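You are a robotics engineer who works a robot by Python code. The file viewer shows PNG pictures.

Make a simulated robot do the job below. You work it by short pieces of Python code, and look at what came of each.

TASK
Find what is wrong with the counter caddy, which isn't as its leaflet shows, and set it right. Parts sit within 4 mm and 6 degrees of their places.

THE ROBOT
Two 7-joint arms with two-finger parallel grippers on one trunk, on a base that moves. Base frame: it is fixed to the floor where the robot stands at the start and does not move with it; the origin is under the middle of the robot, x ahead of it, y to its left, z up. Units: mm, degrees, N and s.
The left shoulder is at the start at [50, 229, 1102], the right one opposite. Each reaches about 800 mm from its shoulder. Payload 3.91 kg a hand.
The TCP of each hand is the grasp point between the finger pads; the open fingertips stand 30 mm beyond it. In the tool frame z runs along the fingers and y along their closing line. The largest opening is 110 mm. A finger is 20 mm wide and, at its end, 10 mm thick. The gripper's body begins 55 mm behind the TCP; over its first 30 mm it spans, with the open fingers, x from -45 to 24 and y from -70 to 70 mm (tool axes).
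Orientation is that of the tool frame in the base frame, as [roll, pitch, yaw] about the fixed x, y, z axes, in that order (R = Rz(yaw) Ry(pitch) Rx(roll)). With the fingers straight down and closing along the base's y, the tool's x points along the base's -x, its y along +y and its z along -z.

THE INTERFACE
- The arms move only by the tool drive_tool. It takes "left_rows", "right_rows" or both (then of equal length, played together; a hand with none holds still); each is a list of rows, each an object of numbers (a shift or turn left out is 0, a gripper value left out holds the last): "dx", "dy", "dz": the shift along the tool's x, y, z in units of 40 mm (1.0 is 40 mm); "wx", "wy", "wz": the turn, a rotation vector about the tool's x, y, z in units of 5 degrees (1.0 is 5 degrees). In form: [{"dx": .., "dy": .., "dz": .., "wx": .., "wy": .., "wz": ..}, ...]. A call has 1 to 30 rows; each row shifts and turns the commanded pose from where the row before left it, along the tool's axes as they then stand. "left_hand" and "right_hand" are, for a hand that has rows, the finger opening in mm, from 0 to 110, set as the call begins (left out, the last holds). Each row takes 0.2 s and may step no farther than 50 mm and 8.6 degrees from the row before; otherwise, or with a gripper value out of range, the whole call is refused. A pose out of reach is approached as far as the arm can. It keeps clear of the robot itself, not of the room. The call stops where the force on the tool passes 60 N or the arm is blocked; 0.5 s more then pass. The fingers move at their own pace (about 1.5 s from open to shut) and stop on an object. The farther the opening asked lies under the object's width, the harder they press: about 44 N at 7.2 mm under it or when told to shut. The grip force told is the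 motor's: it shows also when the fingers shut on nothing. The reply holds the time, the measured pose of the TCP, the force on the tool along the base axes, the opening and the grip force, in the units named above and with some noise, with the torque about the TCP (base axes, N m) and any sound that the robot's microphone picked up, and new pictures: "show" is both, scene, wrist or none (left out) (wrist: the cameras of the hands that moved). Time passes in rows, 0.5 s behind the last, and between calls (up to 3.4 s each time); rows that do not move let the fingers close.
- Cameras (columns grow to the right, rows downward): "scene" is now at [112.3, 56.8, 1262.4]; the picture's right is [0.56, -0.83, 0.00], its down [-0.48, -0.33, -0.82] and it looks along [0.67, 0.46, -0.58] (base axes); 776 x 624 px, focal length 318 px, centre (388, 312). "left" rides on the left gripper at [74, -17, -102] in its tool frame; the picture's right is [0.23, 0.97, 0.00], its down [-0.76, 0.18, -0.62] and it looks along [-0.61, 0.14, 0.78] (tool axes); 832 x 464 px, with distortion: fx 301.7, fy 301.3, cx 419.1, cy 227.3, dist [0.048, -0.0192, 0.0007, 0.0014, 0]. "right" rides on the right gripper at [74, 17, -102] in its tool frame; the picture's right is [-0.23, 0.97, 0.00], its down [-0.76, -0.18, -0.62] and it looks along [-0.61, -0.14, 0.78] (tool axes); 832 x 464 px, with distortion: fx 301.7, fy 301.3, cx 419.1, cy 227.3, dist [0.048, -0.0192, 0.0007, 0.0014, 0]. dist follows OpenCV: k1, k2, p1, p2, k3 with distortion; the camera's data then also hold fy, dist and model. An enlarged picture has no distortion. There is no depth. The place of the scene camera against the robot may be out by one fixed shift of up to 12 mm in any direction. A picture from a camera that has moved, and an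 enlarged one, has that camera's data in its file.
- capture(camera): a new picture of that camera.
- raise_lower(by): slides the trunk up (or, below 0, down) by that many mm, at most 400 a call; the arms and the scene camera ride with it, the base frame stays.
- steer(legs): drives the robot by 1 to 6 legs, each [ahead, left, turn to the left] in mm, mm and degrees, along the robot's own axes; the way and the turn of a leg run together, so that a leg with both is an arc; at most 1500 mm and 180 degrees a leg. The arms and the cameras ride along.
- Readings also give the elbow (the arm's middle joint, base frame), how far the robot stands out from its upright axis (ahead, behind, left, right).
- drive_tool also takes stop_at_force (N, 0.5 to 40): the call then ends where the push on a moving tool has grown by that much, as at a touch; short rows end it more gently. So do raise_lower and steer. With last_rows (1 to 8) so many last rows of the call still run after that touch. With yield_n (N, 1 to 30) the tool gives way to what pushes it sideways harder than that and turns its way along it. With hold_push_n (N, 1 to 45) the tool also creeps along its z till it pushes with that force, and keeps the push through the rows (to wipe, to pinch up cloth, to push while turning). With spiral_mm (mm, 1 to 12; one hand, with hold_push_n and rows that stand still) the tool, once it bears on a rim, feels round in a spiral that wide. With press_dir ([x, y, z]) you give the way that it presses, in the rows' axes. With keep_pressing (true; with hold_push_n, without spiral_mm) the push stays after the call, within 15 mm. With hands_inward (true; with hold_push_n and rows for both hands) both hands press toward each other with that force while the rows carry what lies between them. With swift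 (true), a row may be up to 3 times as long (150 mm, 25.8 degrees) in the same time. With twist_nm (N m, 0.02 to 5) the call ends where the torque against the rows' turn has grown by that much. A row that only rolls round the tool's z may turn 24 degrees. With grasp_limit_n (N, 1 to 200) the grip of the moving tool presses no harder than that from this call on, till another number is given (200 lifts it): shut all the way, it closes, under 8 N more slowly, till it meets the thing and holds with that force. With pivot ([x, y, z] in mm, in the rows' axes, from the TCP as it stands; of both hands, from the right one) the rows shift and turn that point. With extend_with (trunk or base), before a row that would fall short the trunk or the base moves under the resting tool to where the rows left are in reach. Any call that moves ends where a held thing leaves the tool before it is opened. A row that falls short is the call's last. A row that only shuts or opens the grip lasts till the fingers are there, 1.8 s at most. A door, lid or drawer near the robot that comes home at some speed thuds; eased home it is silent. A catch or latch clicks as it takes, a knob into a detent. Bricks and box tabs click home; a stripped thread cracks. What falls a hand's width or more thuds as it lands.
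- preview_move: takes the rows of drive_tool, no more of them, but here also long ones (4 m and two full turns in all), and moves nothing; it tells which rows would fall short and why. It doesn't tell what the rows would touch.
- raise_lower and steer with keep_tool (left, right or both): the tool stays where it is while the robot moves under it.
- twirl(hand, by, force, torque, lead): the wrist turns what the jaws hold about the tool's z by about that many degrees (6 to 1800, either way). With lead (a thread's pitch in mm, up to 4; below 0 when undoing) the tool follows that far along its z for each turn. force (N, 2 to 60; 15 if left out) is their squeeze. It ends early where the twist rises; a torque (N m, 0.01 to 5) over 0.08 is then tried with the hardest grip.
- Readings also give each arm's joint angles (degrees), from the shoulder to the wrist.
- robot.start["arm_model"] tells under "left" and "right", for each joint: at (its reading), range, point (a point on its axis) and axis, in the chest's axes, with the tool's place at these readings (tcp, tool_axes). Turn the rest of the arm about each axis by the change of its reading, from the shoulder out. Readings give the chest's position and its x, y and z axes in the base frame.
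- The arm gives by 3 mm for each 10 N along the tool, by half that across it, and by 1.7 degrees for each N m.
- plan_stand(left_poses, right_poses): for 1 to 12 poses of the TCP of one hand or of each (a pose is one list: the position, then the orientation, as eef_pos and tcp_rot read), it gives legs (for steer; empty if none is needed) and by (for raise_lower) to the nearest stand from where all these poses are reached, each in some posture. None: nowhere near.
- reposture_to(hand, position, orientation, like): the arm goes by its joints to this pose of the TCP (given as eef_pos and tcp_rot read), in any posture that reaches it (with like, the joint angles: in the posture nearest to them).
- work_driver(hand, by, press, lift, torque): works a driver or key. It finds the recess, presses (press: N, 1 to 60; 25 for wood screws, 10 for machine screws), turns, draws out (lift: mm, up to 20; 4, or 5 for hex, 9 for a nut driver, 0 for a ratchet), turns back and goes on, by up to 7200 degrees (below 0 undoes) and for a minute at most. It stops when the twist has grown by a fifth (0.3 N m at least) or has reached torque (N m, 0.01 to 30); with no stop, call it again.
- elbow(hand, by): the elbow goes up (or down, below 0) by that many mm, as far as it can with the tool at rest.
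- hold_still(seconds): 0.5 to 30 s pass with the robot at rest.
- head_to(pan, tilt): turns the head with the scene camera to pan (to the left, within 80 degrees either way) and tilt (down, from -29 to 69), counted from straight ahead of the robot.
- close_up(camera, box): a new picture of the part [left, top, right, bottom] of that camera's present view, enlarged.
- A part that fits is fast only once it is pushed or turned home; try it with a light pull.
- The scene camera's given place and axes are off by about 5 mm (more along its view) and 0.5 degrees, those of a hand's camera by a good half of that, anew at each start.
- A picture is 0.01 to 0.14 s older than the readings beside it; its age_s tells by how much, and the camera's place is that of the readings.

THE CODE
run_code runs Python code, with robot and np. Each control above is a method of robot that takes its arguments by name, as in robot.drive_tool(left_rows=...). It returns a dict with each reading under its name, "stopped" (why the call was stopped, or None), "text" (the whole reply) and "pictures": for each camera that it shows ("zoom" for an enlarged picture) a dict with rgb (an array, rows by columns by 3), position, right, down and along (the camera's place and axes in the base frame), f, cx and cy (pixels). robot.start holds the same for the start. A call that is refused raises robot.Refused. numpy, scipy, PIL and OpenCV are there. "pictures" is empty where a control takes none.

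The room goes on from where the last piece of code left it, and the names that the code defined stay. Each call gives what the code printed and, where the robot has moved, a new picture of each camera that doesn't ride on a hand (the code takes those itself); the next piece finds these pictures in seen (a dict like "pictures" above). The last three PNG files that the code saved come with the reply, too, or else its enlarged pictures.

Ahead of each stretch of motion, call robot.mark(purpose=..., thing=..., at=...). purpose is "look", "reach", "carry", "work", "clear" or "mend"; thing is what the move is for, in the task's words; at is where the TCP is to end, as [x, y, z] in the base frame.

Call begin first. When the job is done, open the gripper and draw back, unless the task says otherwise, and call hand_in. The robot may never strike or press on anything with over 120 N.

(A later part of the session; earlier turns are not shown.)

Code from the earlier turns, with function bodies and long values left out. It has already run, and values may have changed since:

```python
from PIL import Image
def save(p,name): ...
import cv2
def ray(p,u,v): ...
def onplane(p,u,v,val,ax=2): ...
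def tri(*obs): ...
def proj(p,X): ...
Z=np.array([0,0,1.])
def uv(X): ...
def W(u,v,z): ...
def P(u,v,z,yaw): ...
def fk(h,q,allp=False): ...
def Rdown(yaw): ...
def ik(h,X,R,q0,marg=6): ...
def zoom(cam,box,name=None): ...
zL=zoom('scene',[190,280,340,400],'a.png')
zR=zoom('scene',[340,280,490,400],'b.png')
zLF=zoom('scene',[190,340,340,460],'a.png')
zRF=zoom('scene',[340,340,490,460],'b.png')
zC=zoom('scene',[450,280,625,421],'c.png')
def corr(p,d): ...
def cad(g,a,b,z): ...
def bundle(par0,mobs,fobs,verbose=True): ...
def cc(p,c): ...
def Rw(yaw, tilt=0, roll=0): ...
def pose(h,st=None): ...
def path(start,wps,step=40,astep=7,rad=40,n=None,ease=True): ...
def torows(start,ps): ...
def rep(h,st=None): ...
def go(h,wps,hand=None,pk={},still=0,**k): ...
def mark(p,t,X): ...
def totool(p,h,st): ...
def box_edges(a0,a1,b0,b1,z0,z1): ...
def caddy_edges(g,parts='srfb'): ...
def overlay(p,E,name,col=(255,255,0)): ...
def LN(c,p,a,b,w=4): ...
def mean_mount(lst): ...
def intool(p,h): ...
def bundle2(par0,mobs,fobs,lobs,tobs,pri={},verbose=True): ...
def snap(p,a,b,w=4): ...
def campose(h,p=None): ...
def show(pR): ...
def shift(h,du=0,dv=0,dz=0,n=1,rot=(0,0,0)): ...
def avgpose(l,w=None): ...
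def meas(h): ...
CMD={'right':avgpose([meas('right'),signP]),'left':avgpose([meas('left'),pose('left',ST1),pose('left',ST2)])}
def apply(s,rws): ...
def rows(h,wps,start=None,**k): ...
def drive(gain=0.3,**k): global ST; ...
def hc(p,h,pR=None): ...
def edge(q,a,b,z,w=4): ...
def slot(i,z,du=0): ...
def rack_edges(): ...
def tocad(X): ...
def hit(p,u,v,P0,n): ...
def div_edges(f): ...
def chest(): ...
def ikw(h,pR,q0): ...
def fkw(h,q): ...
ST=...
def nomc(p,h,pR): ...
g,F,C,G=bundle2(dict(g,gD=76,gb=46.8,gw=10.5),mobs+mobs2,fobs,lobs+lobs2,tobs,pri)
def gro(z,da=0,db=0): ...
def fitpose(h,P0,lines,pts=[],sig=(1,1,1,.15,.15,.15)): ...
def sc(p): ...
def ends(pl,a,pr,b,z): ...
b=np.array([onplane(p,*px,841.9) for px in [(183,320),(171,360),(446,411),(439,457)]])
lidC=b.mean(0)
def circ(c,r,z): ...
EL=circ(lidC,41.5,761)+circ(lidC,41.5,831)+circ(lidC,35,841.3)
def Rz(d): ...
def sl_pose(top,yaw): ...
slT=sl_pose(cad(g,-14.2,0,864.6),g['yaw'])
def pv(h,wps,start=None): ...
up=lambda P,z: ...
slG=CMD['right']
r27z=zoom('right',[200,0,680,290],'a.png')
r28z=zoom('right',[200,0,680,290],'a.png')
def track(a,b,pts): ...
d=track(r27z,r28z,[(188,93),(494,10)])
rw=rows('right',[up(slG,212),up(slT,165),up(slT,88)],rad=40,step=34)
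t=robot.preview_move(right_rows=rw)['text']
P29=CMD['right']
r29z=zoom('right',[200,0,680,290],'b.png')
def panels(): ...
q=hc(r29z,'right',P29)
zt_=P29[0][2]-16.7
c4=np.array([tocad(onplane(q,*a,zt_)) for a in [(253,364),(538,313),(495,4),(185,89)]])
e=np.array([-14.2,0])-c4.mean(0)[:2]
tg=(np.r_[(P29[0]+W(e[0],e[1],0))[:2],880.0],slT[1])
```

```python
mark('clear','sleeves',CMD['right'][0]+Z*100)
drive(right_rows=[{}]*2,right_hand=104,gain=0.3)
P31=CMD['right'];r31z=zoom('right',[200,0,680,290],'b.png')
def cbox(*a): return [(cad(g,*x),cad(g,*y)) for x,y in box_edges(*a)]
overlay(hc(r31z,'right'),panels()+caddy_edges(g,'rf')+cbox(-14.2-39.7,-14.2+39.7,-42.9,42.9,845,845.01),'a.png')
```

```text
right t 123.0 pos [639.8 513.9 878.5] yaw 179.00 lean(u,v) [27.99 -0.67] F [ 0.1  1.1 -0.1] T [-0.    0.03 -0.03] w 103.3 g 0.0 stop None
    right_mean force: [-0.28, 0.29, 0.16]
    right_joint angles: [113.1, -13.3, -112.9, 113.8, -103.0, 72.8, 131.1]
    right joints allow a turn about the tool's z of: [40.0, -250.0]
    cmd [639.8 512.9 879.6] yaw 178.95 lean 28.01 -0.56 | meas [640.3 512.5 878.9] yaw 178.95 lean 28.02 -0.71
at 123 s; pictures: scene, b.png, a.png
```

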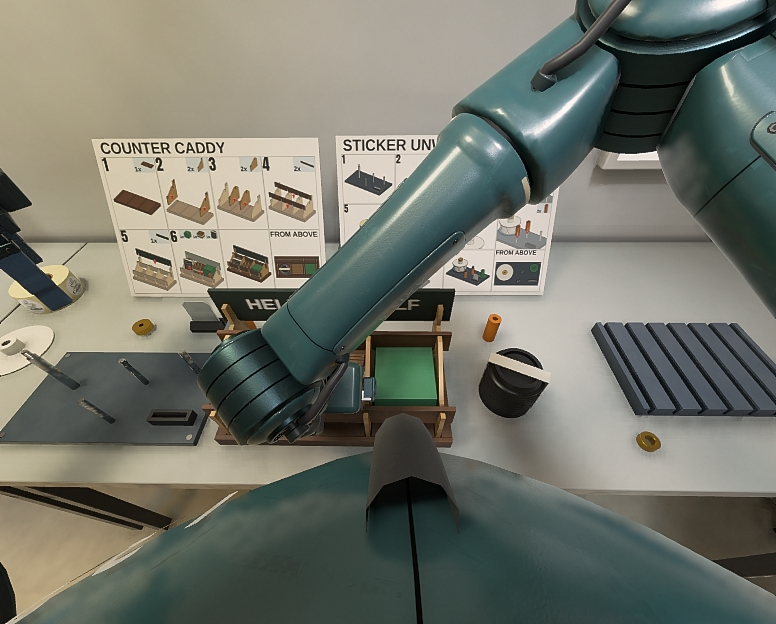

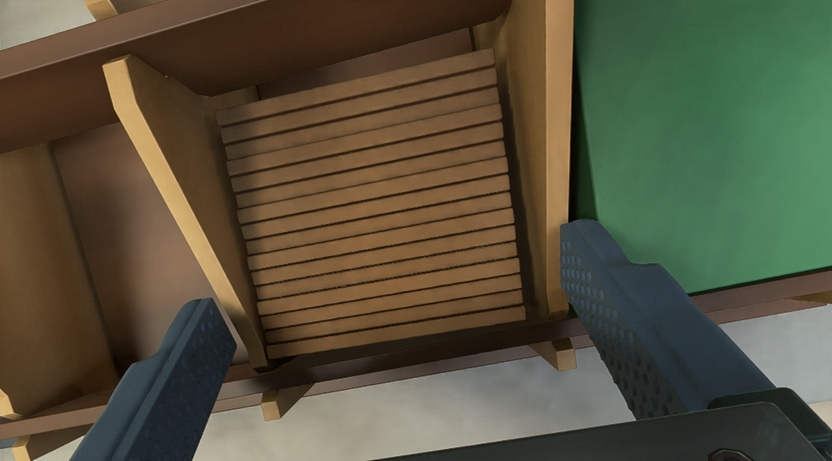

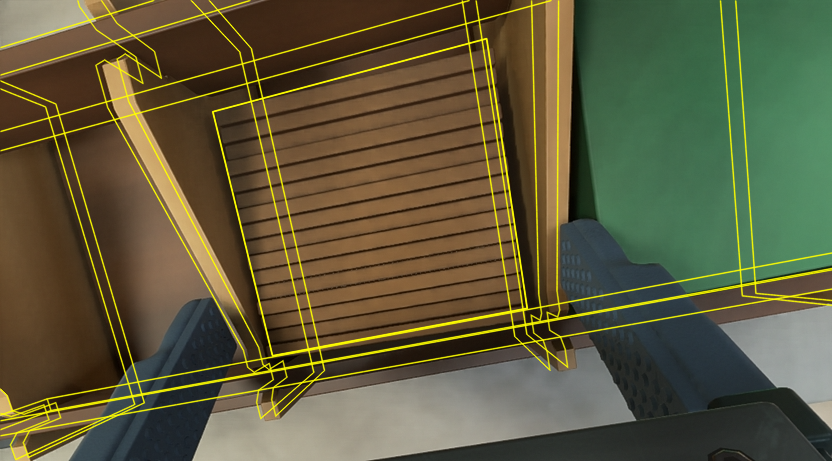

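```python
q=hc(r31z,'right',P31)
c4=np.array([tocad(onplane(q,*a,845.4)) for a in [(268,361),(525,320),(494,48),(216,111)]]);print(c4,c4.mean(0))
PHI=-42
lp=(np.r_[lidC[:2],849],Rw(-25.6+PHI));lt=(cad(g,-14.2,99.7,887),Rw(g['yaw']+PHI))
mark('reach','lids',lp[0])
rw=rows('right',[up(CMD['right'],105),up(lp,135),up(lp,36)],rad=40,step=38,astep=8)
t=robot.preview_move(right_rows=rw)['text'];print(len(rw),t);assert t.startswith('every')
drive(right_rows=rw,gain=0.4)
P32=CMD['right'];r32z=zoom('right',[200,0,680,290],'a.png')
overlay(hc(r32z,'right'),EL+[(b[0],b[1]),(b[1],b[3]),(b[3],b[2]),(b[2],b[0])],'b.png')
z32L=zoom('scene',[190,280,340,400]);z32R=zoom('scene',[340,280,490,400]);z32LF=zoom('scene',[190,340,340,460]);z32RF=zoom('scene',[340,340,490,460])
Image.fromarray(np.vstack([np.hstack([z32L['rgb'],z32R['rgb']]),np.hstack([z32LF['rgb'],z32RF['rgb']])[314:]])).save('c.png')
```

```text
[[-55.5  44.7 845.4]
 [-57.5 -41.8 845.4]
 [ 22.3 -44.6 845.4]
 [ 25.2  41.6 845.4]] [-16.4  -0.  845.4]
22 every row is in reach
right t 128.0 pos [695.1 245.3 884.6] yaw -67.70 lean(u,v) [0.19 0.08] F [-0.9  0.5 -0.8] T [ 0.01 -0.    0.  ] w 103.4 g 0.2 stop None
    right_joint angles: [103.2, 50.1, -110.5, 124.6, -88.9, 76.7, -39.3]
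    right joints allow a turn about the tool's z of: [210.0, -130.0]
    cmd [692.8 243.7 885. ] yaw -67.60 lean 0.00 -0.00 | meas [695.  245.3 885.2] yaw -67.68 lean 0.14 0.10
at 128 s; pictures: scene, a.png, b.png, c.png
```

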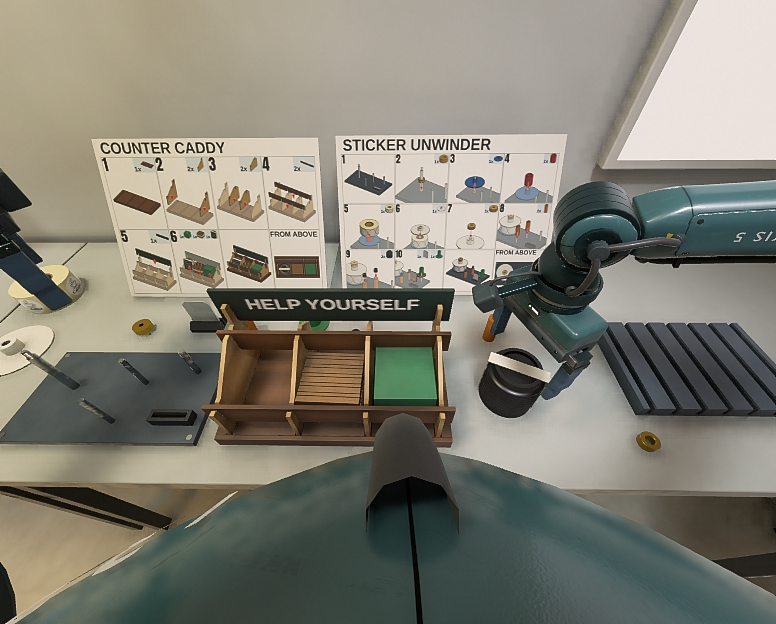

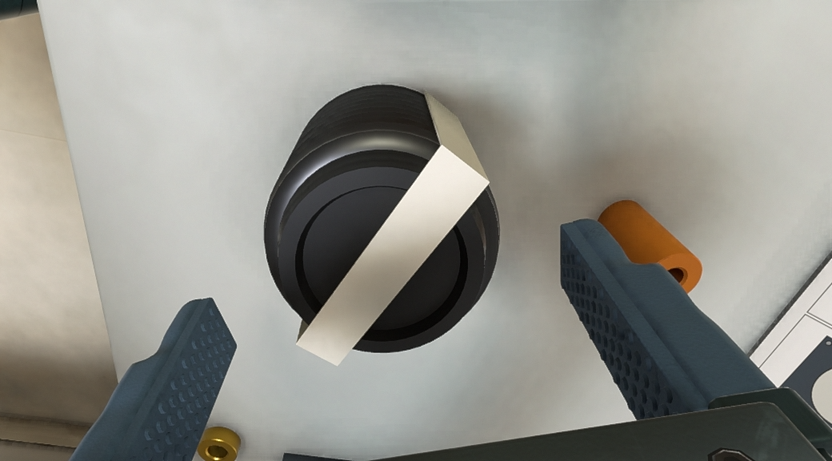

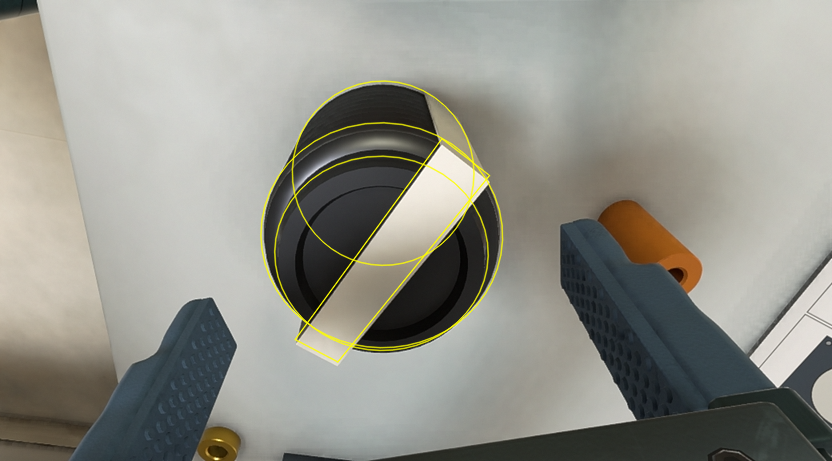

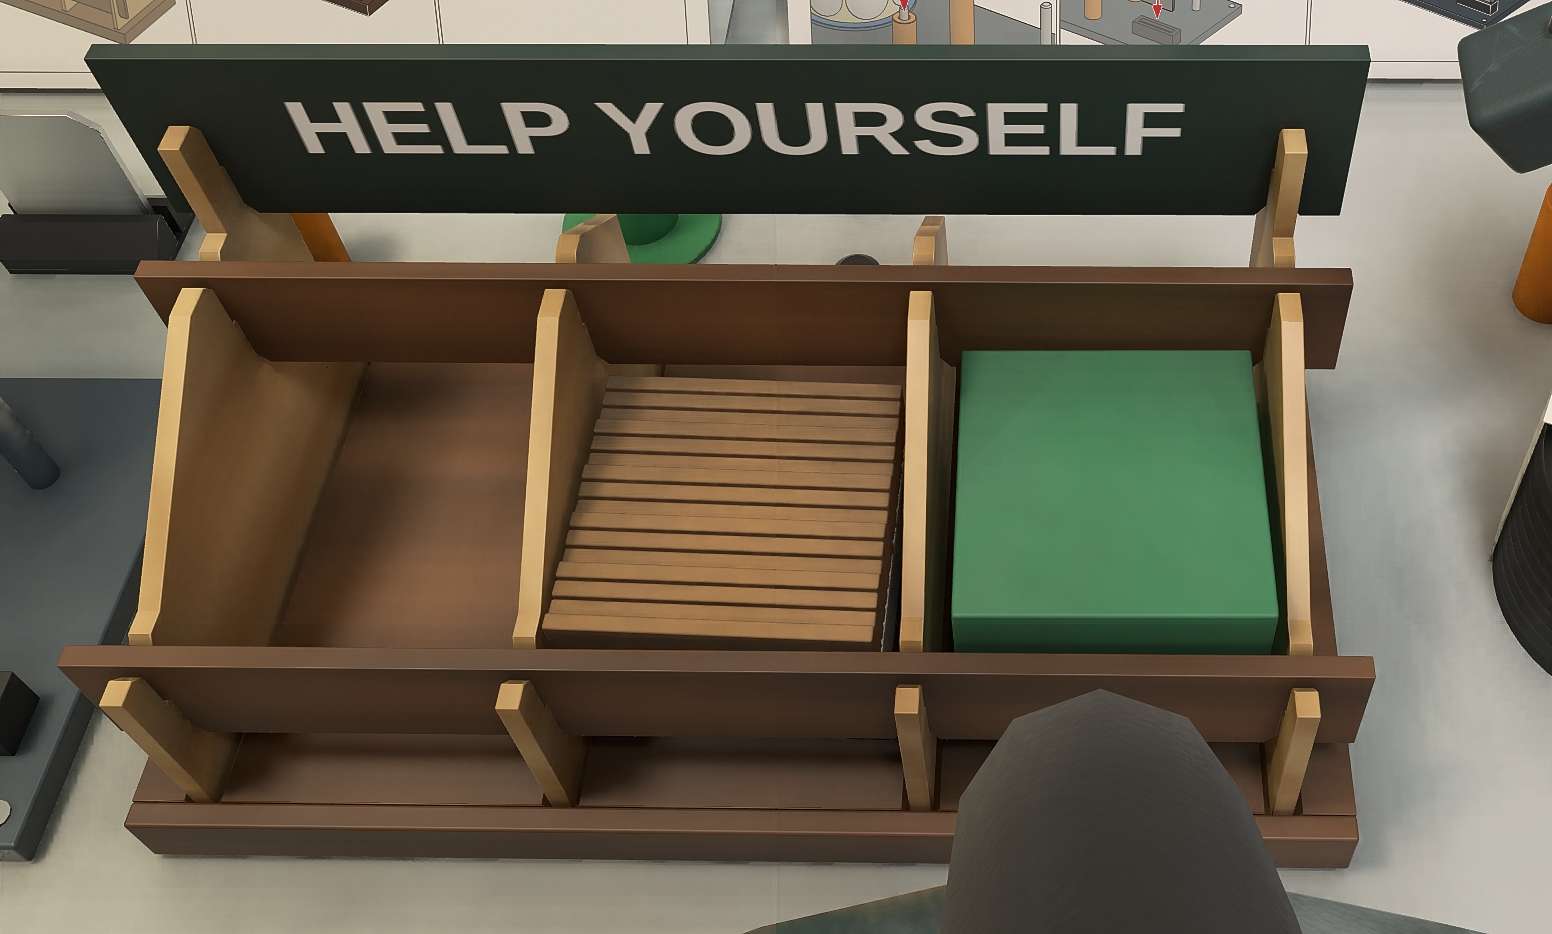

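```python
def mos(u,v,ps):
    L_,R_,LF_,RF_=ps
    if v<624: return (sc(L_),u,v) if u<776 else (sc(R_),u-776,v)
    return (sc(LF_),u,v-310) if u<776 else (sc(RF_),u-776,v-310)
ps=(z32L,z32R,z32LF,z32RF)
c4=np.array([tocad(onplane(*mos(*a,ps),845.4)) for a in [(607,376),(902,384),(872,642),(542,628)]]);print('sleeves',c4,c4.mean(0))
c4=np.array([tocad(onplane(*mos(*a,ps),857.5)) for a in [(962,350),(1251,350),(1279,618),(951,616)]]);print('sugar',c4.mean(0))
print('rails',[tocad(onplane(*mos(*a,ps),z)) for a,z in [((57,666),845.6),((1376,679),845.6),((134,277),885.4),((1353,284),885.4)]])
q=hc(r32z,'right',P32)
pxs=[(489,181),(442,144),(338,366),(296,344)]
T4=[tri((q,*a),(sc(zC),*bb)) for a,bb in zip(pxs,[(183,320),(171,360),(446,411),(439,457)])];print([(uv(a),e) for a,e in T4])
for z in (841,842,843):
    b2=np.array([onplane(q,*a,z) for a in pxs]);d=uv((b2[0]+b2[1]-b2[2]-b2[3])/2);print(uv(b2.mean(0)),np.linalg.norm(d),np.degrees(np.arctan2(-d[0],d[1])))
b2=np.array([onplane(q,*a,842) for a in pxs]);lidC2=b2.mean(0);assert np.linalg.norm(lidC2-lidC)<3
lp=(np.r_[lidC2[:2],848],Rw(-25.6+PHI))
go('right',[lp],pk=dict(step=15),gain=0.3)
r33z=zoom('right',[200,0,680,290],'a.png');P33=CMD['right']
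```

```text
sleeves [[ 26.7  44.  845.4]
 [ 24.5 -42.3 845.4]
 [-55.5 -39.8 845.4]
 [-52.5  46.2 845.4]] [-14.2   2.  845.4]
sugar [ -12.9 -101.5  857.5]
rails [array([-64.2, 168.5, 845.6]), array([ -64.4, -167.7,  845.6]), array([ 31. , 168.3, 885.4]), array([  30.7, -167.7,  885.4])]
[(array([720.1, 277. , 840.5]), [0.8, 0.8]), (array([704. , 284.7, 840.5]), [0.6, 0.6]), (array([682.9, 200.9, 842.6]), [0.9, 0.9]), (array([666.6, 208.5, 842.1]), [0.9, 0.9])]
[693.4 241.4 841. ] 86.09050146859768 -25.382897313876903
[693.3 241.9 842. ] 85.49823315121914 -25.38289731387679
[693.2 242.5 843. ] 84.90596483384067 -25.382897313876892
right t 129.3 pos [692.2 242.4 847.4] yaw -67.60 lean(u,v) [-0.04  0.09] F [-0.  -0.1 -0.8] T [ 0.01 -0.01  0.  ] w 103.4 g 0.1 stop None
    right_joint angles: [98.5, 49.7, -113.0, 123.7, -94.7, 73.3, -38.6]
    right joints allow a turn about the tool's z of: [210.0, -130.0]
    cmd [693.3 241.9 848. ] yaw -67.60 lean 0.00 0.00 | meas [692.4 242.3 846.8] yaw -67.64 lean 0.05 0.12
at 129 s; pictures: scene, a.png
```

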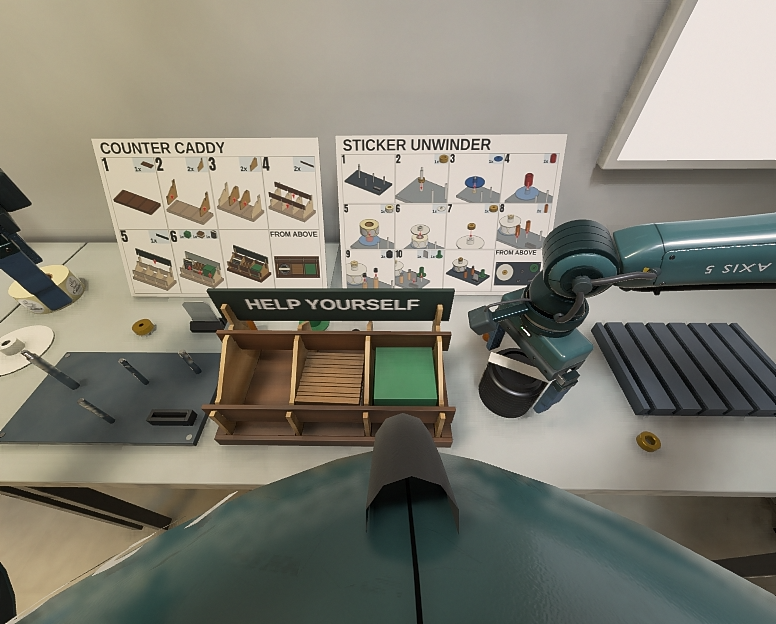

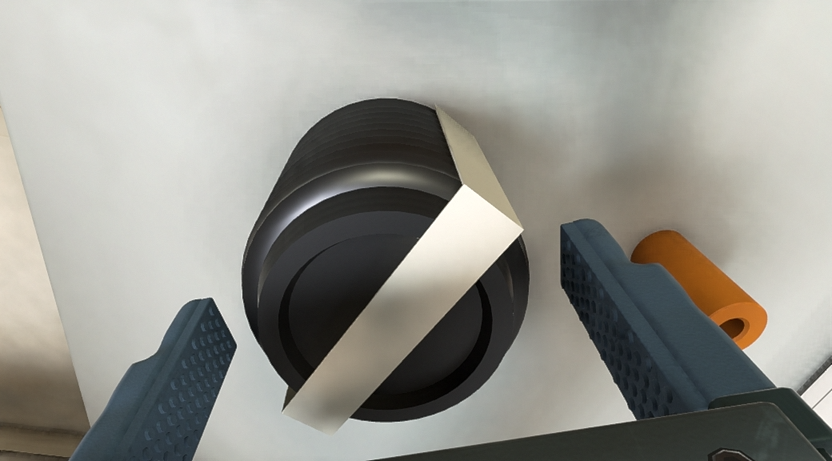

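```python
qt=corr(intool(r33z,'right'),C['right'])
pxs=[(524,229),(464,183),(333,434),(283,410)]
for z in (4.5,5.5,6.5):
    b3=np.array([onplane(qt,*a,z) for a in pxs]);d=(b3[0]+b3[1]-b3[2]-b3[3])/2;print(b3.mean(0),np.linalg.norm(d),np.degrees(np.arctan2(d[0],d[1])))
c=np.array([onplane(qt,*a,5.5) for a in pxs]).mean(0);assert np.abs(c[:2]).max()<3
drive(right_rows=[dict(dx=float(c[0]/40),dy=float(c[1]/40))]+[{}]*2,right_hand=0)
lidG=CMD['right'];r34z=zoom('right',[200,0,680,290],'a.png')
assert 78<ST['right_width']<86
mark('carry','lids, into the left bay',lt[0])
rw=rows('right',[up(lidG,175),up(lt,135),up(lt,94)],rad=40,step=34)
t=robot.preview_move(right_rows=rw+[{'dz':2.4}])['text'];print(len(rw),t);assert t.startswith('every')
drive(right_rows=rw,gain=0.4)
P35=CMD['right'];r35z=zoom('right',[200,0,680,290],'b.png');z35=zoom('scene',[180,270,350,440],'c.png')
overlay(hc(r35z,'right'),panels()+caddy_edges(g,'rf'),'a.png')
```

```text
[0.4 0.9 4.5] 83.82026112279034 41.94814862620426
[-0.3  0.8  5.5] 84.61283288125937 41.94814862620425
[-1.   0.6  6.5] 85.4054046397284 41.94814862620426
right t 130.5 pos [693.8 243.2 847.2] yaw -67.70 lean(u,v) [0.09 0.04] F [ 0.  -0.6  0.5] T [-0.01  0.03  0.  ] w 82.0 g 44.1 stop None
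    right_mean force: [0.11, -0.07, 0.1]
    right_joint angles: [98.4, 49.7, -112.9, 123.5, -94.6, 73.3, -38.7]
    right joints allow a turn about the tool's z of: [210.0, -130.0]
    cmd [693.9 242.  847.7] yaw -67.61 lean 0.02 0.04 | meas [694.3 242.9 846.7] yaw -67.73 lean 0.11 0.07
20 every row is in reach
right t 134.9 pos [678.2 612.7 980.9] yaw -43.10 lean(u,v) [-0.22  0.2 ] F [ 0.2 -0.6  0.5] T [-0.    0.02  0.  ] w 82.0 g 43.8 stop None
    right_joint angles: [108.5, -18.0, -95.9, 72.3, -69.5, 84.4, -48.2]
    right joints allow a turn about the tool's z of: [140.0, -120.0]
    cmd [679.7 612.2 981. ] yaw -43.03 lean 0.00 0.00 | meas [678.3 612.6 980.7] yaw -43.15 lean -0.19 0.26
at 135 s; pictures: scene, b.png, c.png, a.png
```

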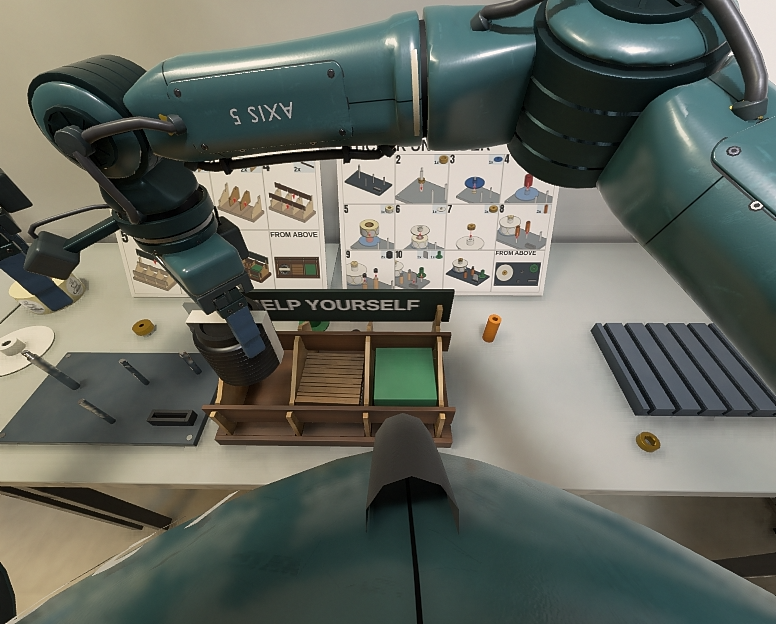

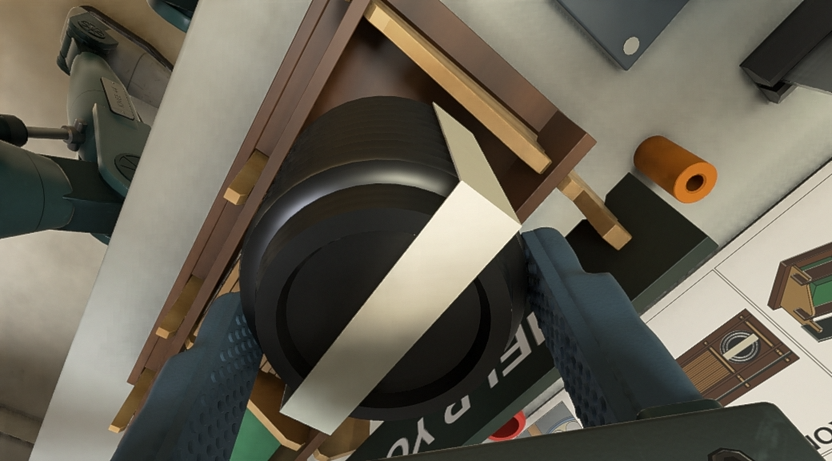

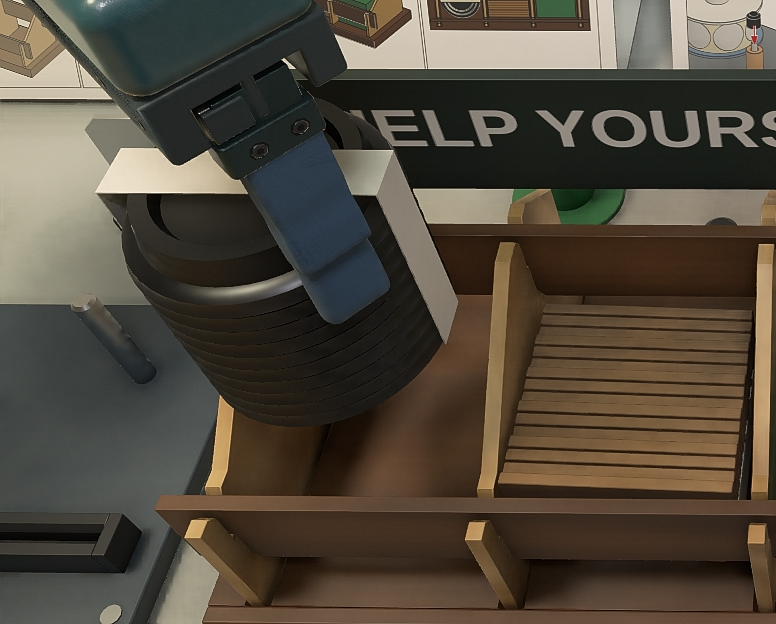

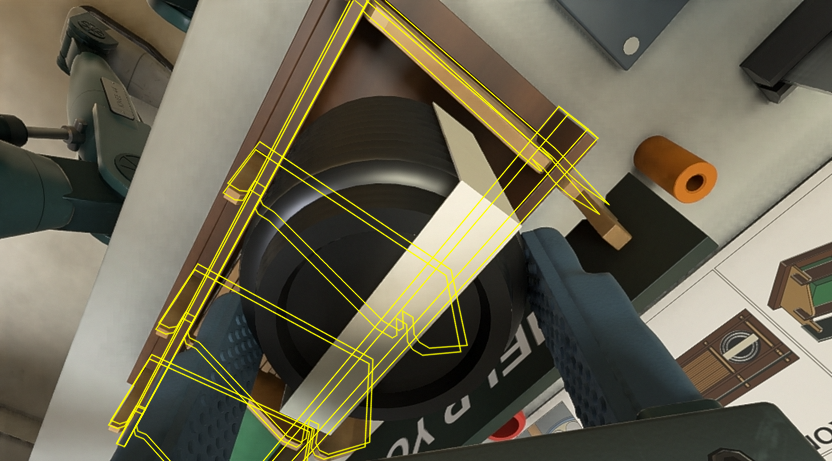

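```python
pts=[("ra+t/2,rL,rt",r35z,596,140),("ra-t/2,rL,rt",r35z,587,132),("ra-t/2,rL,rb",r35z,557,109),("sa-t/2,sL,st",r35z,706,235),("sa+t/2,sL,st",r35z,720,248),("sa-t/2,sL,sb",r35z,629,173),("-75,52.7,845",r35z,227,187),("-75,47,845",r35z,222,196)]
ln=[("(-bD,0,bt),(0,1,0)",LN('r',r35z,(306,8),(130,376)))]
Pf=fitpose('right',P35,ln,pts);print(show(Pf),tocad(Pf[0]))
print('in hand',np.array([onplane(qt,*a,5.5) for a in [(521,225),(461,179),(330,435),(280,411)]]).mean(0))
for z in (974,975,976):
    c4=np.array([tocad(onplane(sc(z35),*a,z)) for a in [(96,193),(120,148),(377,196),(393,150)]]);print(c4.mean(0),c4[0]-c4[2])
print('ref',tocad(onplane(sc(z35),155,509,845.6)),tocad(onplane(sc(z35),499,242,885.4)))
```

```text
dx [-0.35, 1.1, -0.59, 0.08, -0.01, -0.05] res [-0.3 -0.2 -0.2  1.1 -1.2 -0.   0.2  0.2  2.3  1.7 -1.  -1.4  0.6 -0.8
 -0.2 -0.9  0.1 -0.4]
[678.8 613.4 980.3] yaw -43.13 lean -0.07 0.18 [-15.1 100.9 980.3]
in hand [ 0.1 -0.1  5.5]
[-14.8 102.  974. ] [ 0.7 85.7  0. ]
[-15.7 101.3 975. ] [ 0.7 85.3  0. ]
[-16.5 100.6 976. ] [ 0.7 85.   0. ]
ref [-64.4 167.7 845.6] [ 26.9  53.3 885.4]
at 135 s; pictures: none, as the robot has not moved
```

```python
rw=shift('right',0.5,-2.3,-5,rot=(-0.15,0,0.1))+shift('right',0,0,-85,n=17)+shift('right',0,0,-3)
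drive(right_rows=rw,stop_at_force=3,gain=0.3)
P36=CMD['right'];r36z=zoom('right',[200,0,680,290],'a.png');r36c=zoom('right',[470,80,650,200],'b.png');z36=zoom('scene',[180,290,350,440],'c.png')
```

```text
right t 139.1 pos [679.2 611.  888.9] yaw -43.10 lean(u,v) [-0.13 -0.29] F [ 0.6  0.7 -0.4] T [-0.    0.03 -0.01] w 82.0 g 44.0 stop None
    right_joint angles: [100.8, -19.5, -105.2, 73.7, -74.3, 75.4, -47.0]
    right joints allow a turn about the tool's z of: [220.0, -120.0]
    cmd [679.9 609.6 887.9] yaw -42.98 lean -0.08 -0.05 | meas [679.4 610.6 888.1] yaw -43.09 lean -0.12 -0.19
at 139 s; pictures: scene, a.png, b.png, c.png
```

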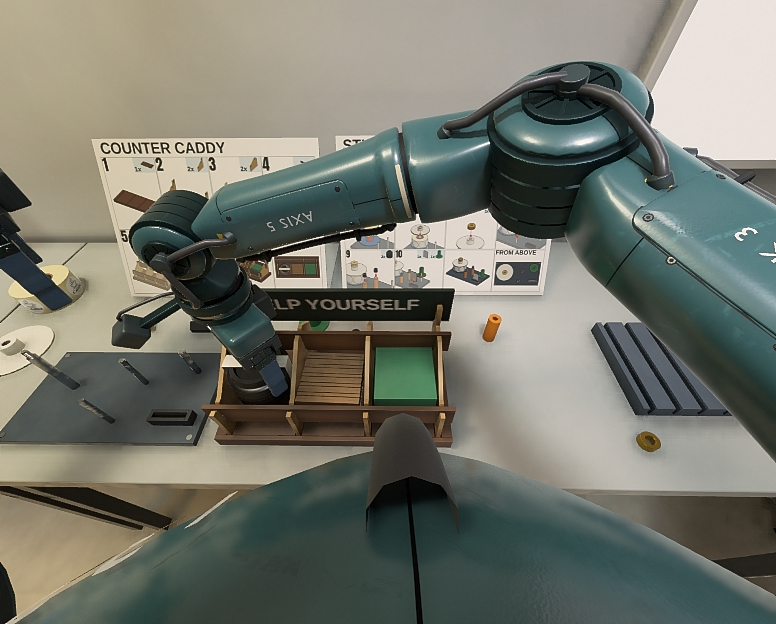

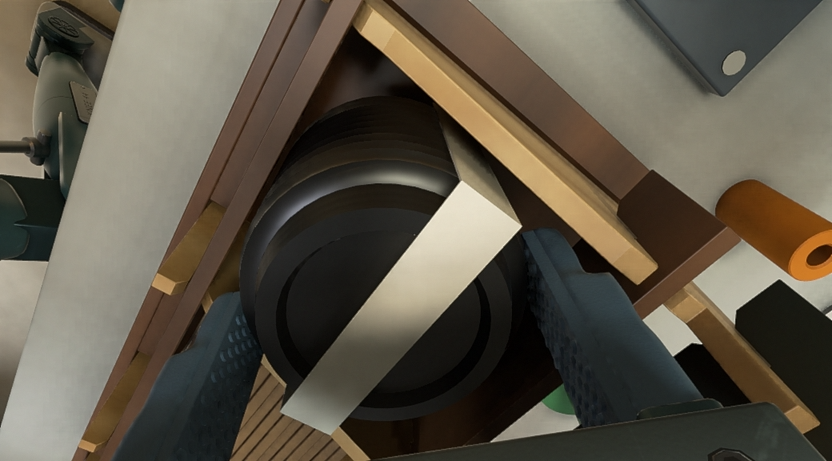

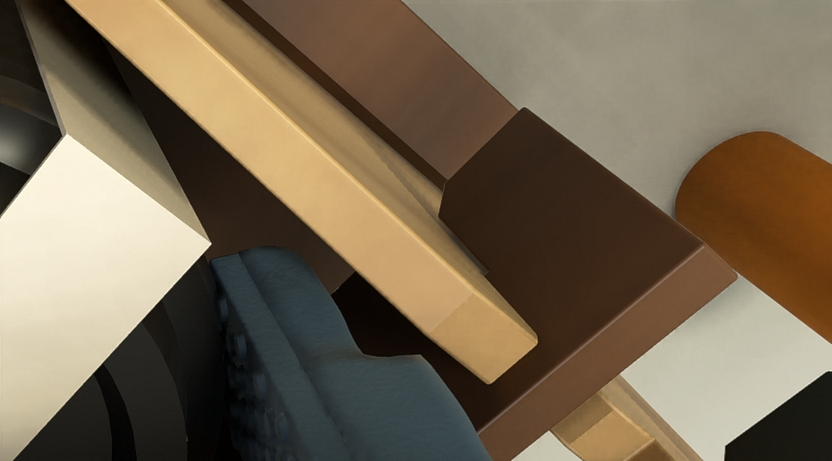

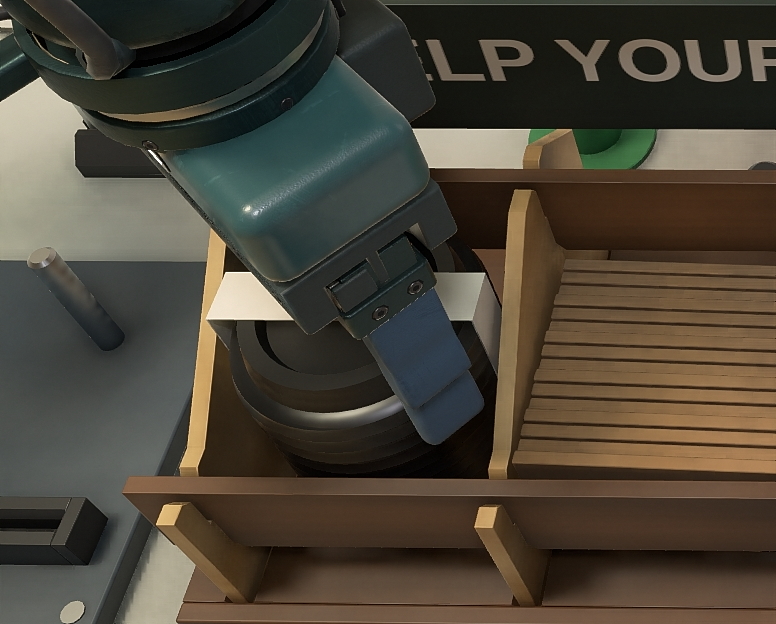

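```python
mark('clear','lids',CMD['right'][0]+Z*120)
drive(right_rows=[{}]*2,right_hand=87.5,gain=0.3)
P37=CMD['right'];r37z=zoom('right',[200,0,680,290],'a.png');z37=zoom('scene',[180,290,350,440],'c.png')
```

```text
right t 139.9 pos [679.2 611.1 888.9] yaw -42.60 lean(u,v) [-0.06 -0.36] F [-0.8 -0.4 -0.1] T [-0.03 -0.    0.02] w 87.9 g 0.1 stop None
    right_mean force: [-0.05, -0.09, 0.13]
    right_joint angles: [100.8, -19.5, -105.2, 73.7, -74.4, 75.5, -47.5]
    right joints allow a turn about the tool's z of: [220.0, -120.0]
    cmd [679.7 609.9 888. ] yaw -43.01 lean -0.09 -0.09 | meas [680.2 610.9 888.1] yaw -42.59 lean -0.08 -0.28
at 140 s; pictures: scene, a.png, c.png
```

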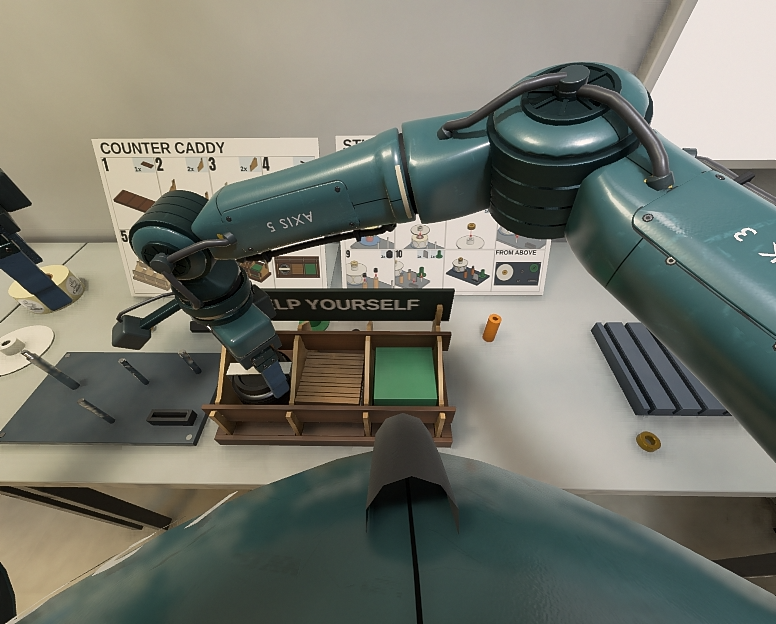

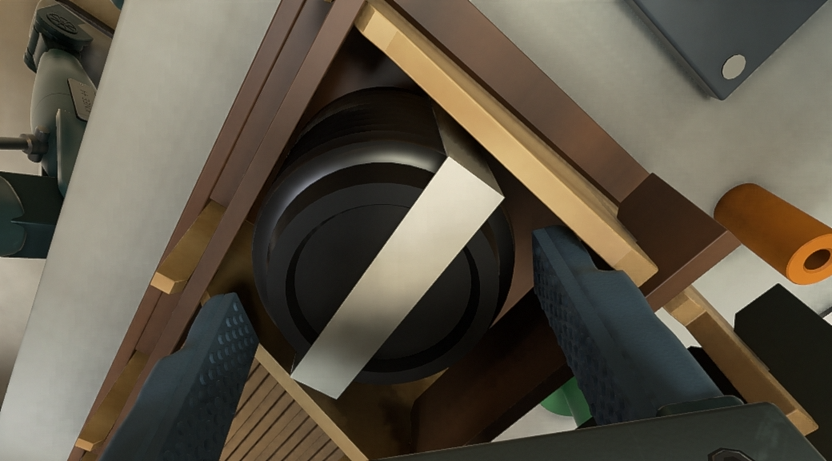

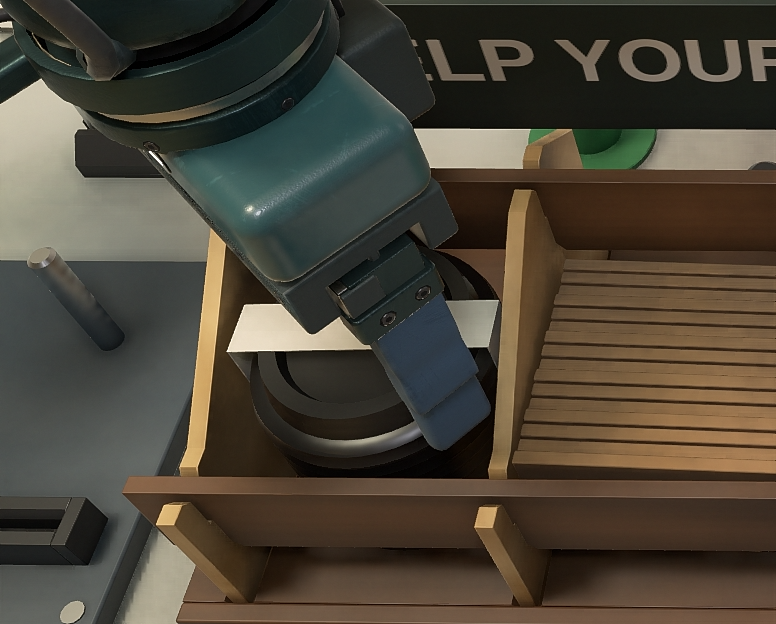

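```python
for z in (864,865,866):
    c4=np.array([tocad(onplane(sc(z37),*a,z)) for a in [(227,351),(245,304),(488,347),(498,300)]]);print(c4.mean(0),(c4[0]+c4[1]-c4[2]-c4[3])/2)
print('ref',tocad(onplane(sc(z37),122,491,845.6)),tocad(onplane(sc(z37),514,189,885.4)))
Pf=fitpose('right',P37,[],[("ra+t/2,rL,rt",r37z,740,243),("ra-t/2,rL,rt",r37z,727,230),("ra-t/2,rL,rb",r37z,652,172),("-75,52.7,845",r37z,157,270),("-75,47,845",r37z,150,283)])
c4=np.array([tocad(onplane(hc(r37z,'right',Pf),*a,865)) for a in [(448,157),(504,196),(291,375),(336,400)]]);print(c4.mean(0),(c4[0]+c4[1]-c4[2]-c4[3])/2)
```

```text
[-13.1  99.6 864. ] [-2.2 85.5  0. ]
[-13.7  99.1 865. ] [-2.2 85.3  0. ]
[-14.4  98.6 866. ] [-2.2 85.1  0. ]
ref [-63.5 168.7 845.6] [ 27.8  53.4 885.4]
dx [-0.41, 0.66, -0.18, -0.06, 0.01, 0.24] res [ 0.3 -0.1 -0.6 -0.7  0.4  0.1 -0.7  0.8  0.6  0. ]
[-14.6  97.9 865. ] [-2.8 85.6  0. ]
at 140 s; pictures: none, as the robot has not moved
```

```python
endP=(W(680,250,1030),CMD['right'][1])
mark('clear','counter caddy',endP[0])
s_=up(CMD['right'],40)
rw=rows('right',[s_],n=4,ease=False)+rows('right',[up(s_,105),endP],start=s_,rad=40,step=40)
t=robot.preview_move(right_rows=rw)['text'];print(len(rw),t);assert t.startswith('every')
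drive(right_rows=rw)
ps=(zoom('scene',[190,280,340,400]),zoom('scene',[340,280,490,400]),zoom('scene',[190,340,340,460]),zoom('scene',[340,340,490,460]))
def mosaic(ps): return np.vstack([np.hstack([ps[0]['rgb'],ps[1]['rgb']]),np.hstack([ps[2]['rgb'],ps[3]['rgb']])[314:]])
Image.fromarray(mosaic(ps)).save('a.png')
Image.fromarray(((mosaic(ps).astype(int)+mosaic((zL,zR,zLF,zRF)))//2).astype(np.uint8)).save('b.png')
zoom('scene',[85,128,335,303],'c.png');
```

```text
18 every row is in reach
right t 143.9 pos [ 680.1  248.  1029.4] yaw -42.50 lean(u,v) [ 0.01 -0.28] F [ 0.  -0.2  0.4] T [ 0.01 -0.   -0.01] w 87.9 g 0.2 stop None
    right_joint angles: [115.6, 50.6, -94.5, 122.6, -68.1, 94.4, -65.1]
    right joints allow a turn about the tool's z of: [260.0, -110.0]
    cmd [ 680.  250. 1030.] yaw -42.89 lean -0.09 -0.15 | meas [ 680.2  248.9 1029.5] yaw -42.52 lean -0.02 -0.19
at 144 s; pictures: scene, a.png, b.png, c.png
```

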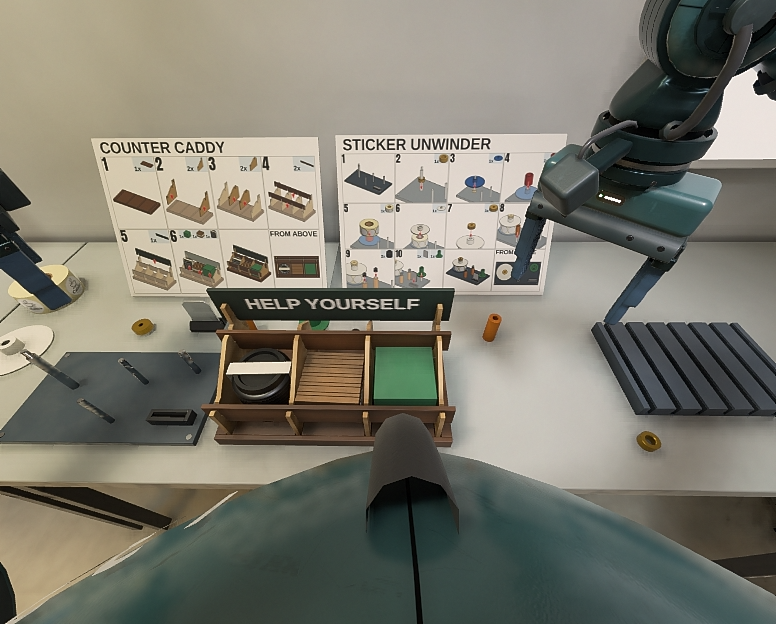

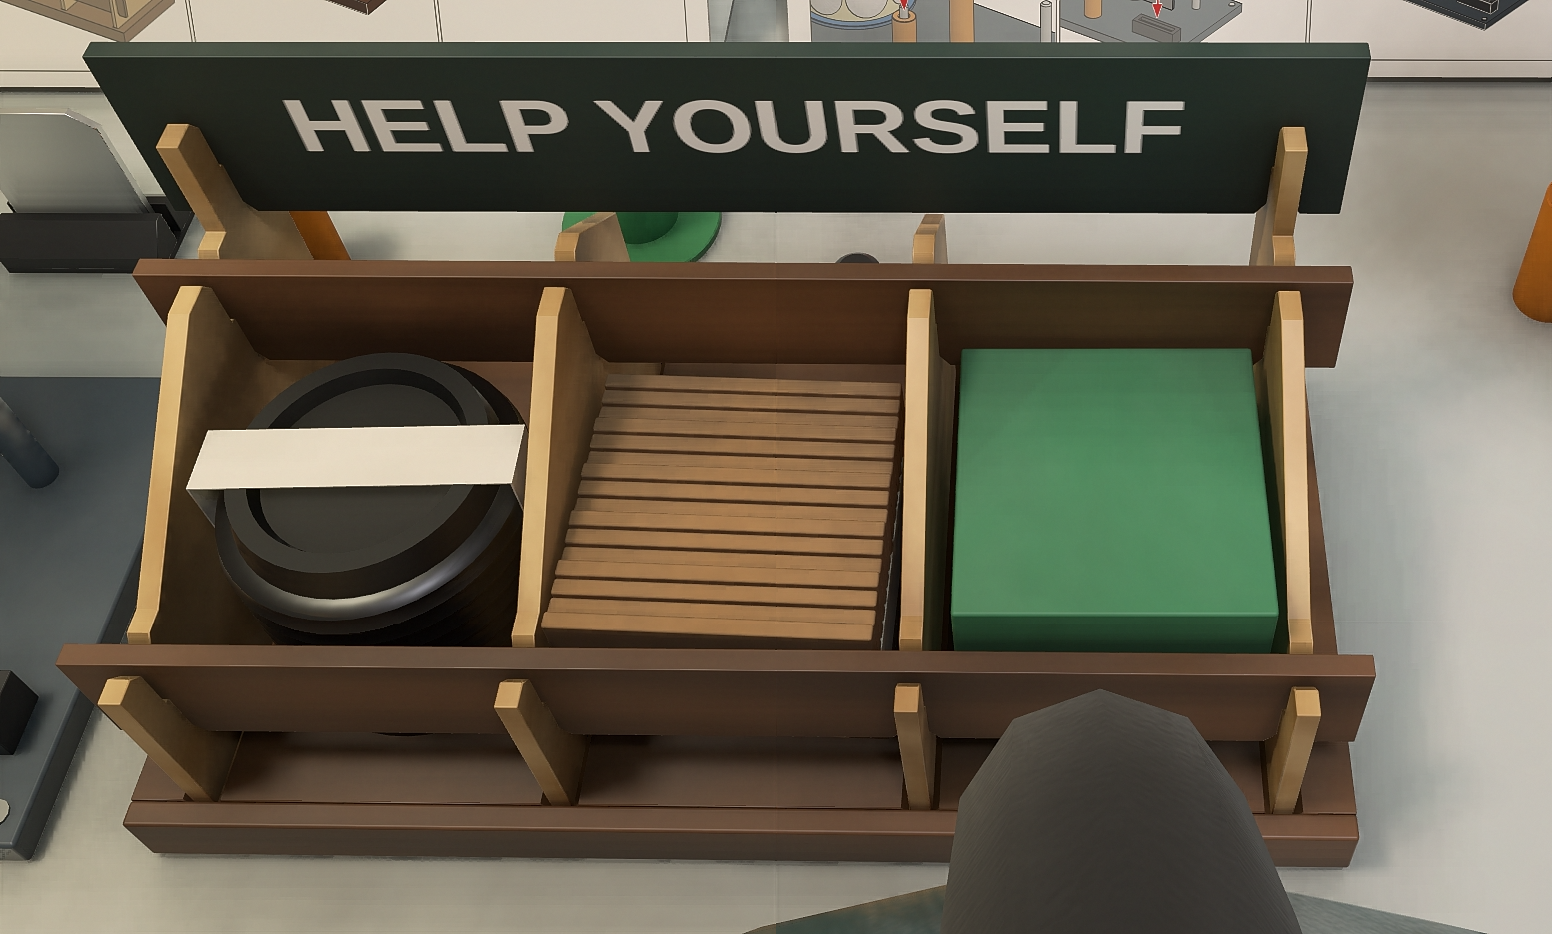

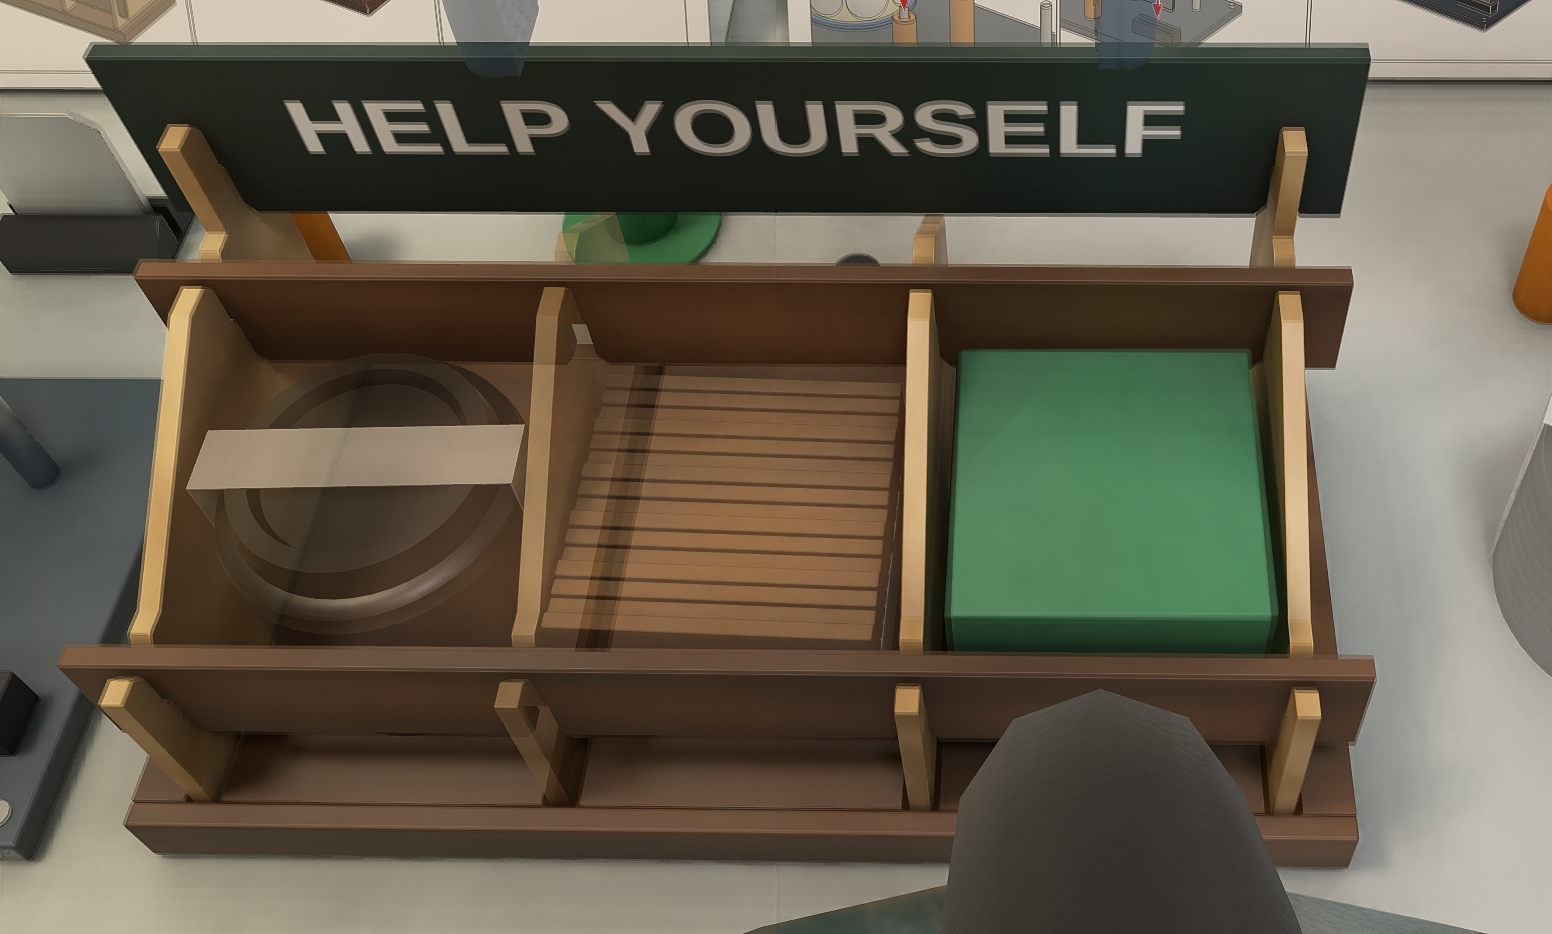

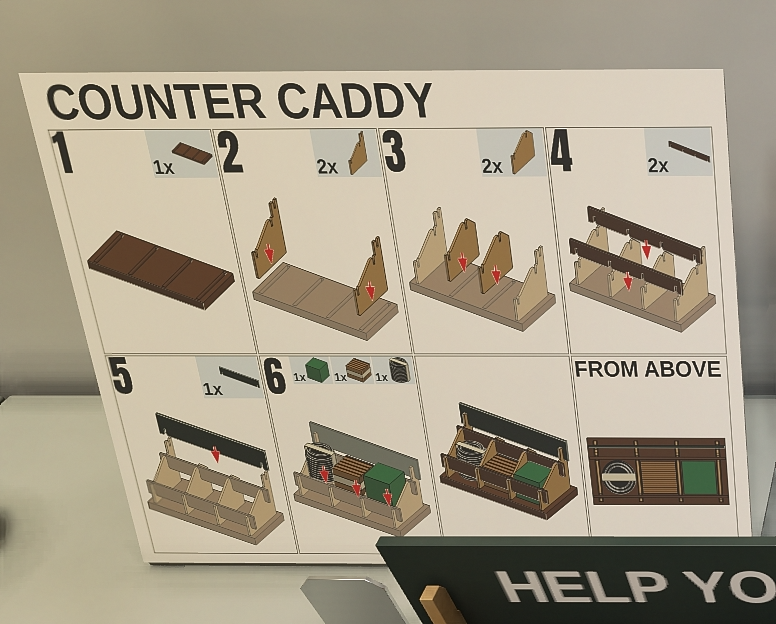

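Request:
hand_in()

```text
Handed in.
```

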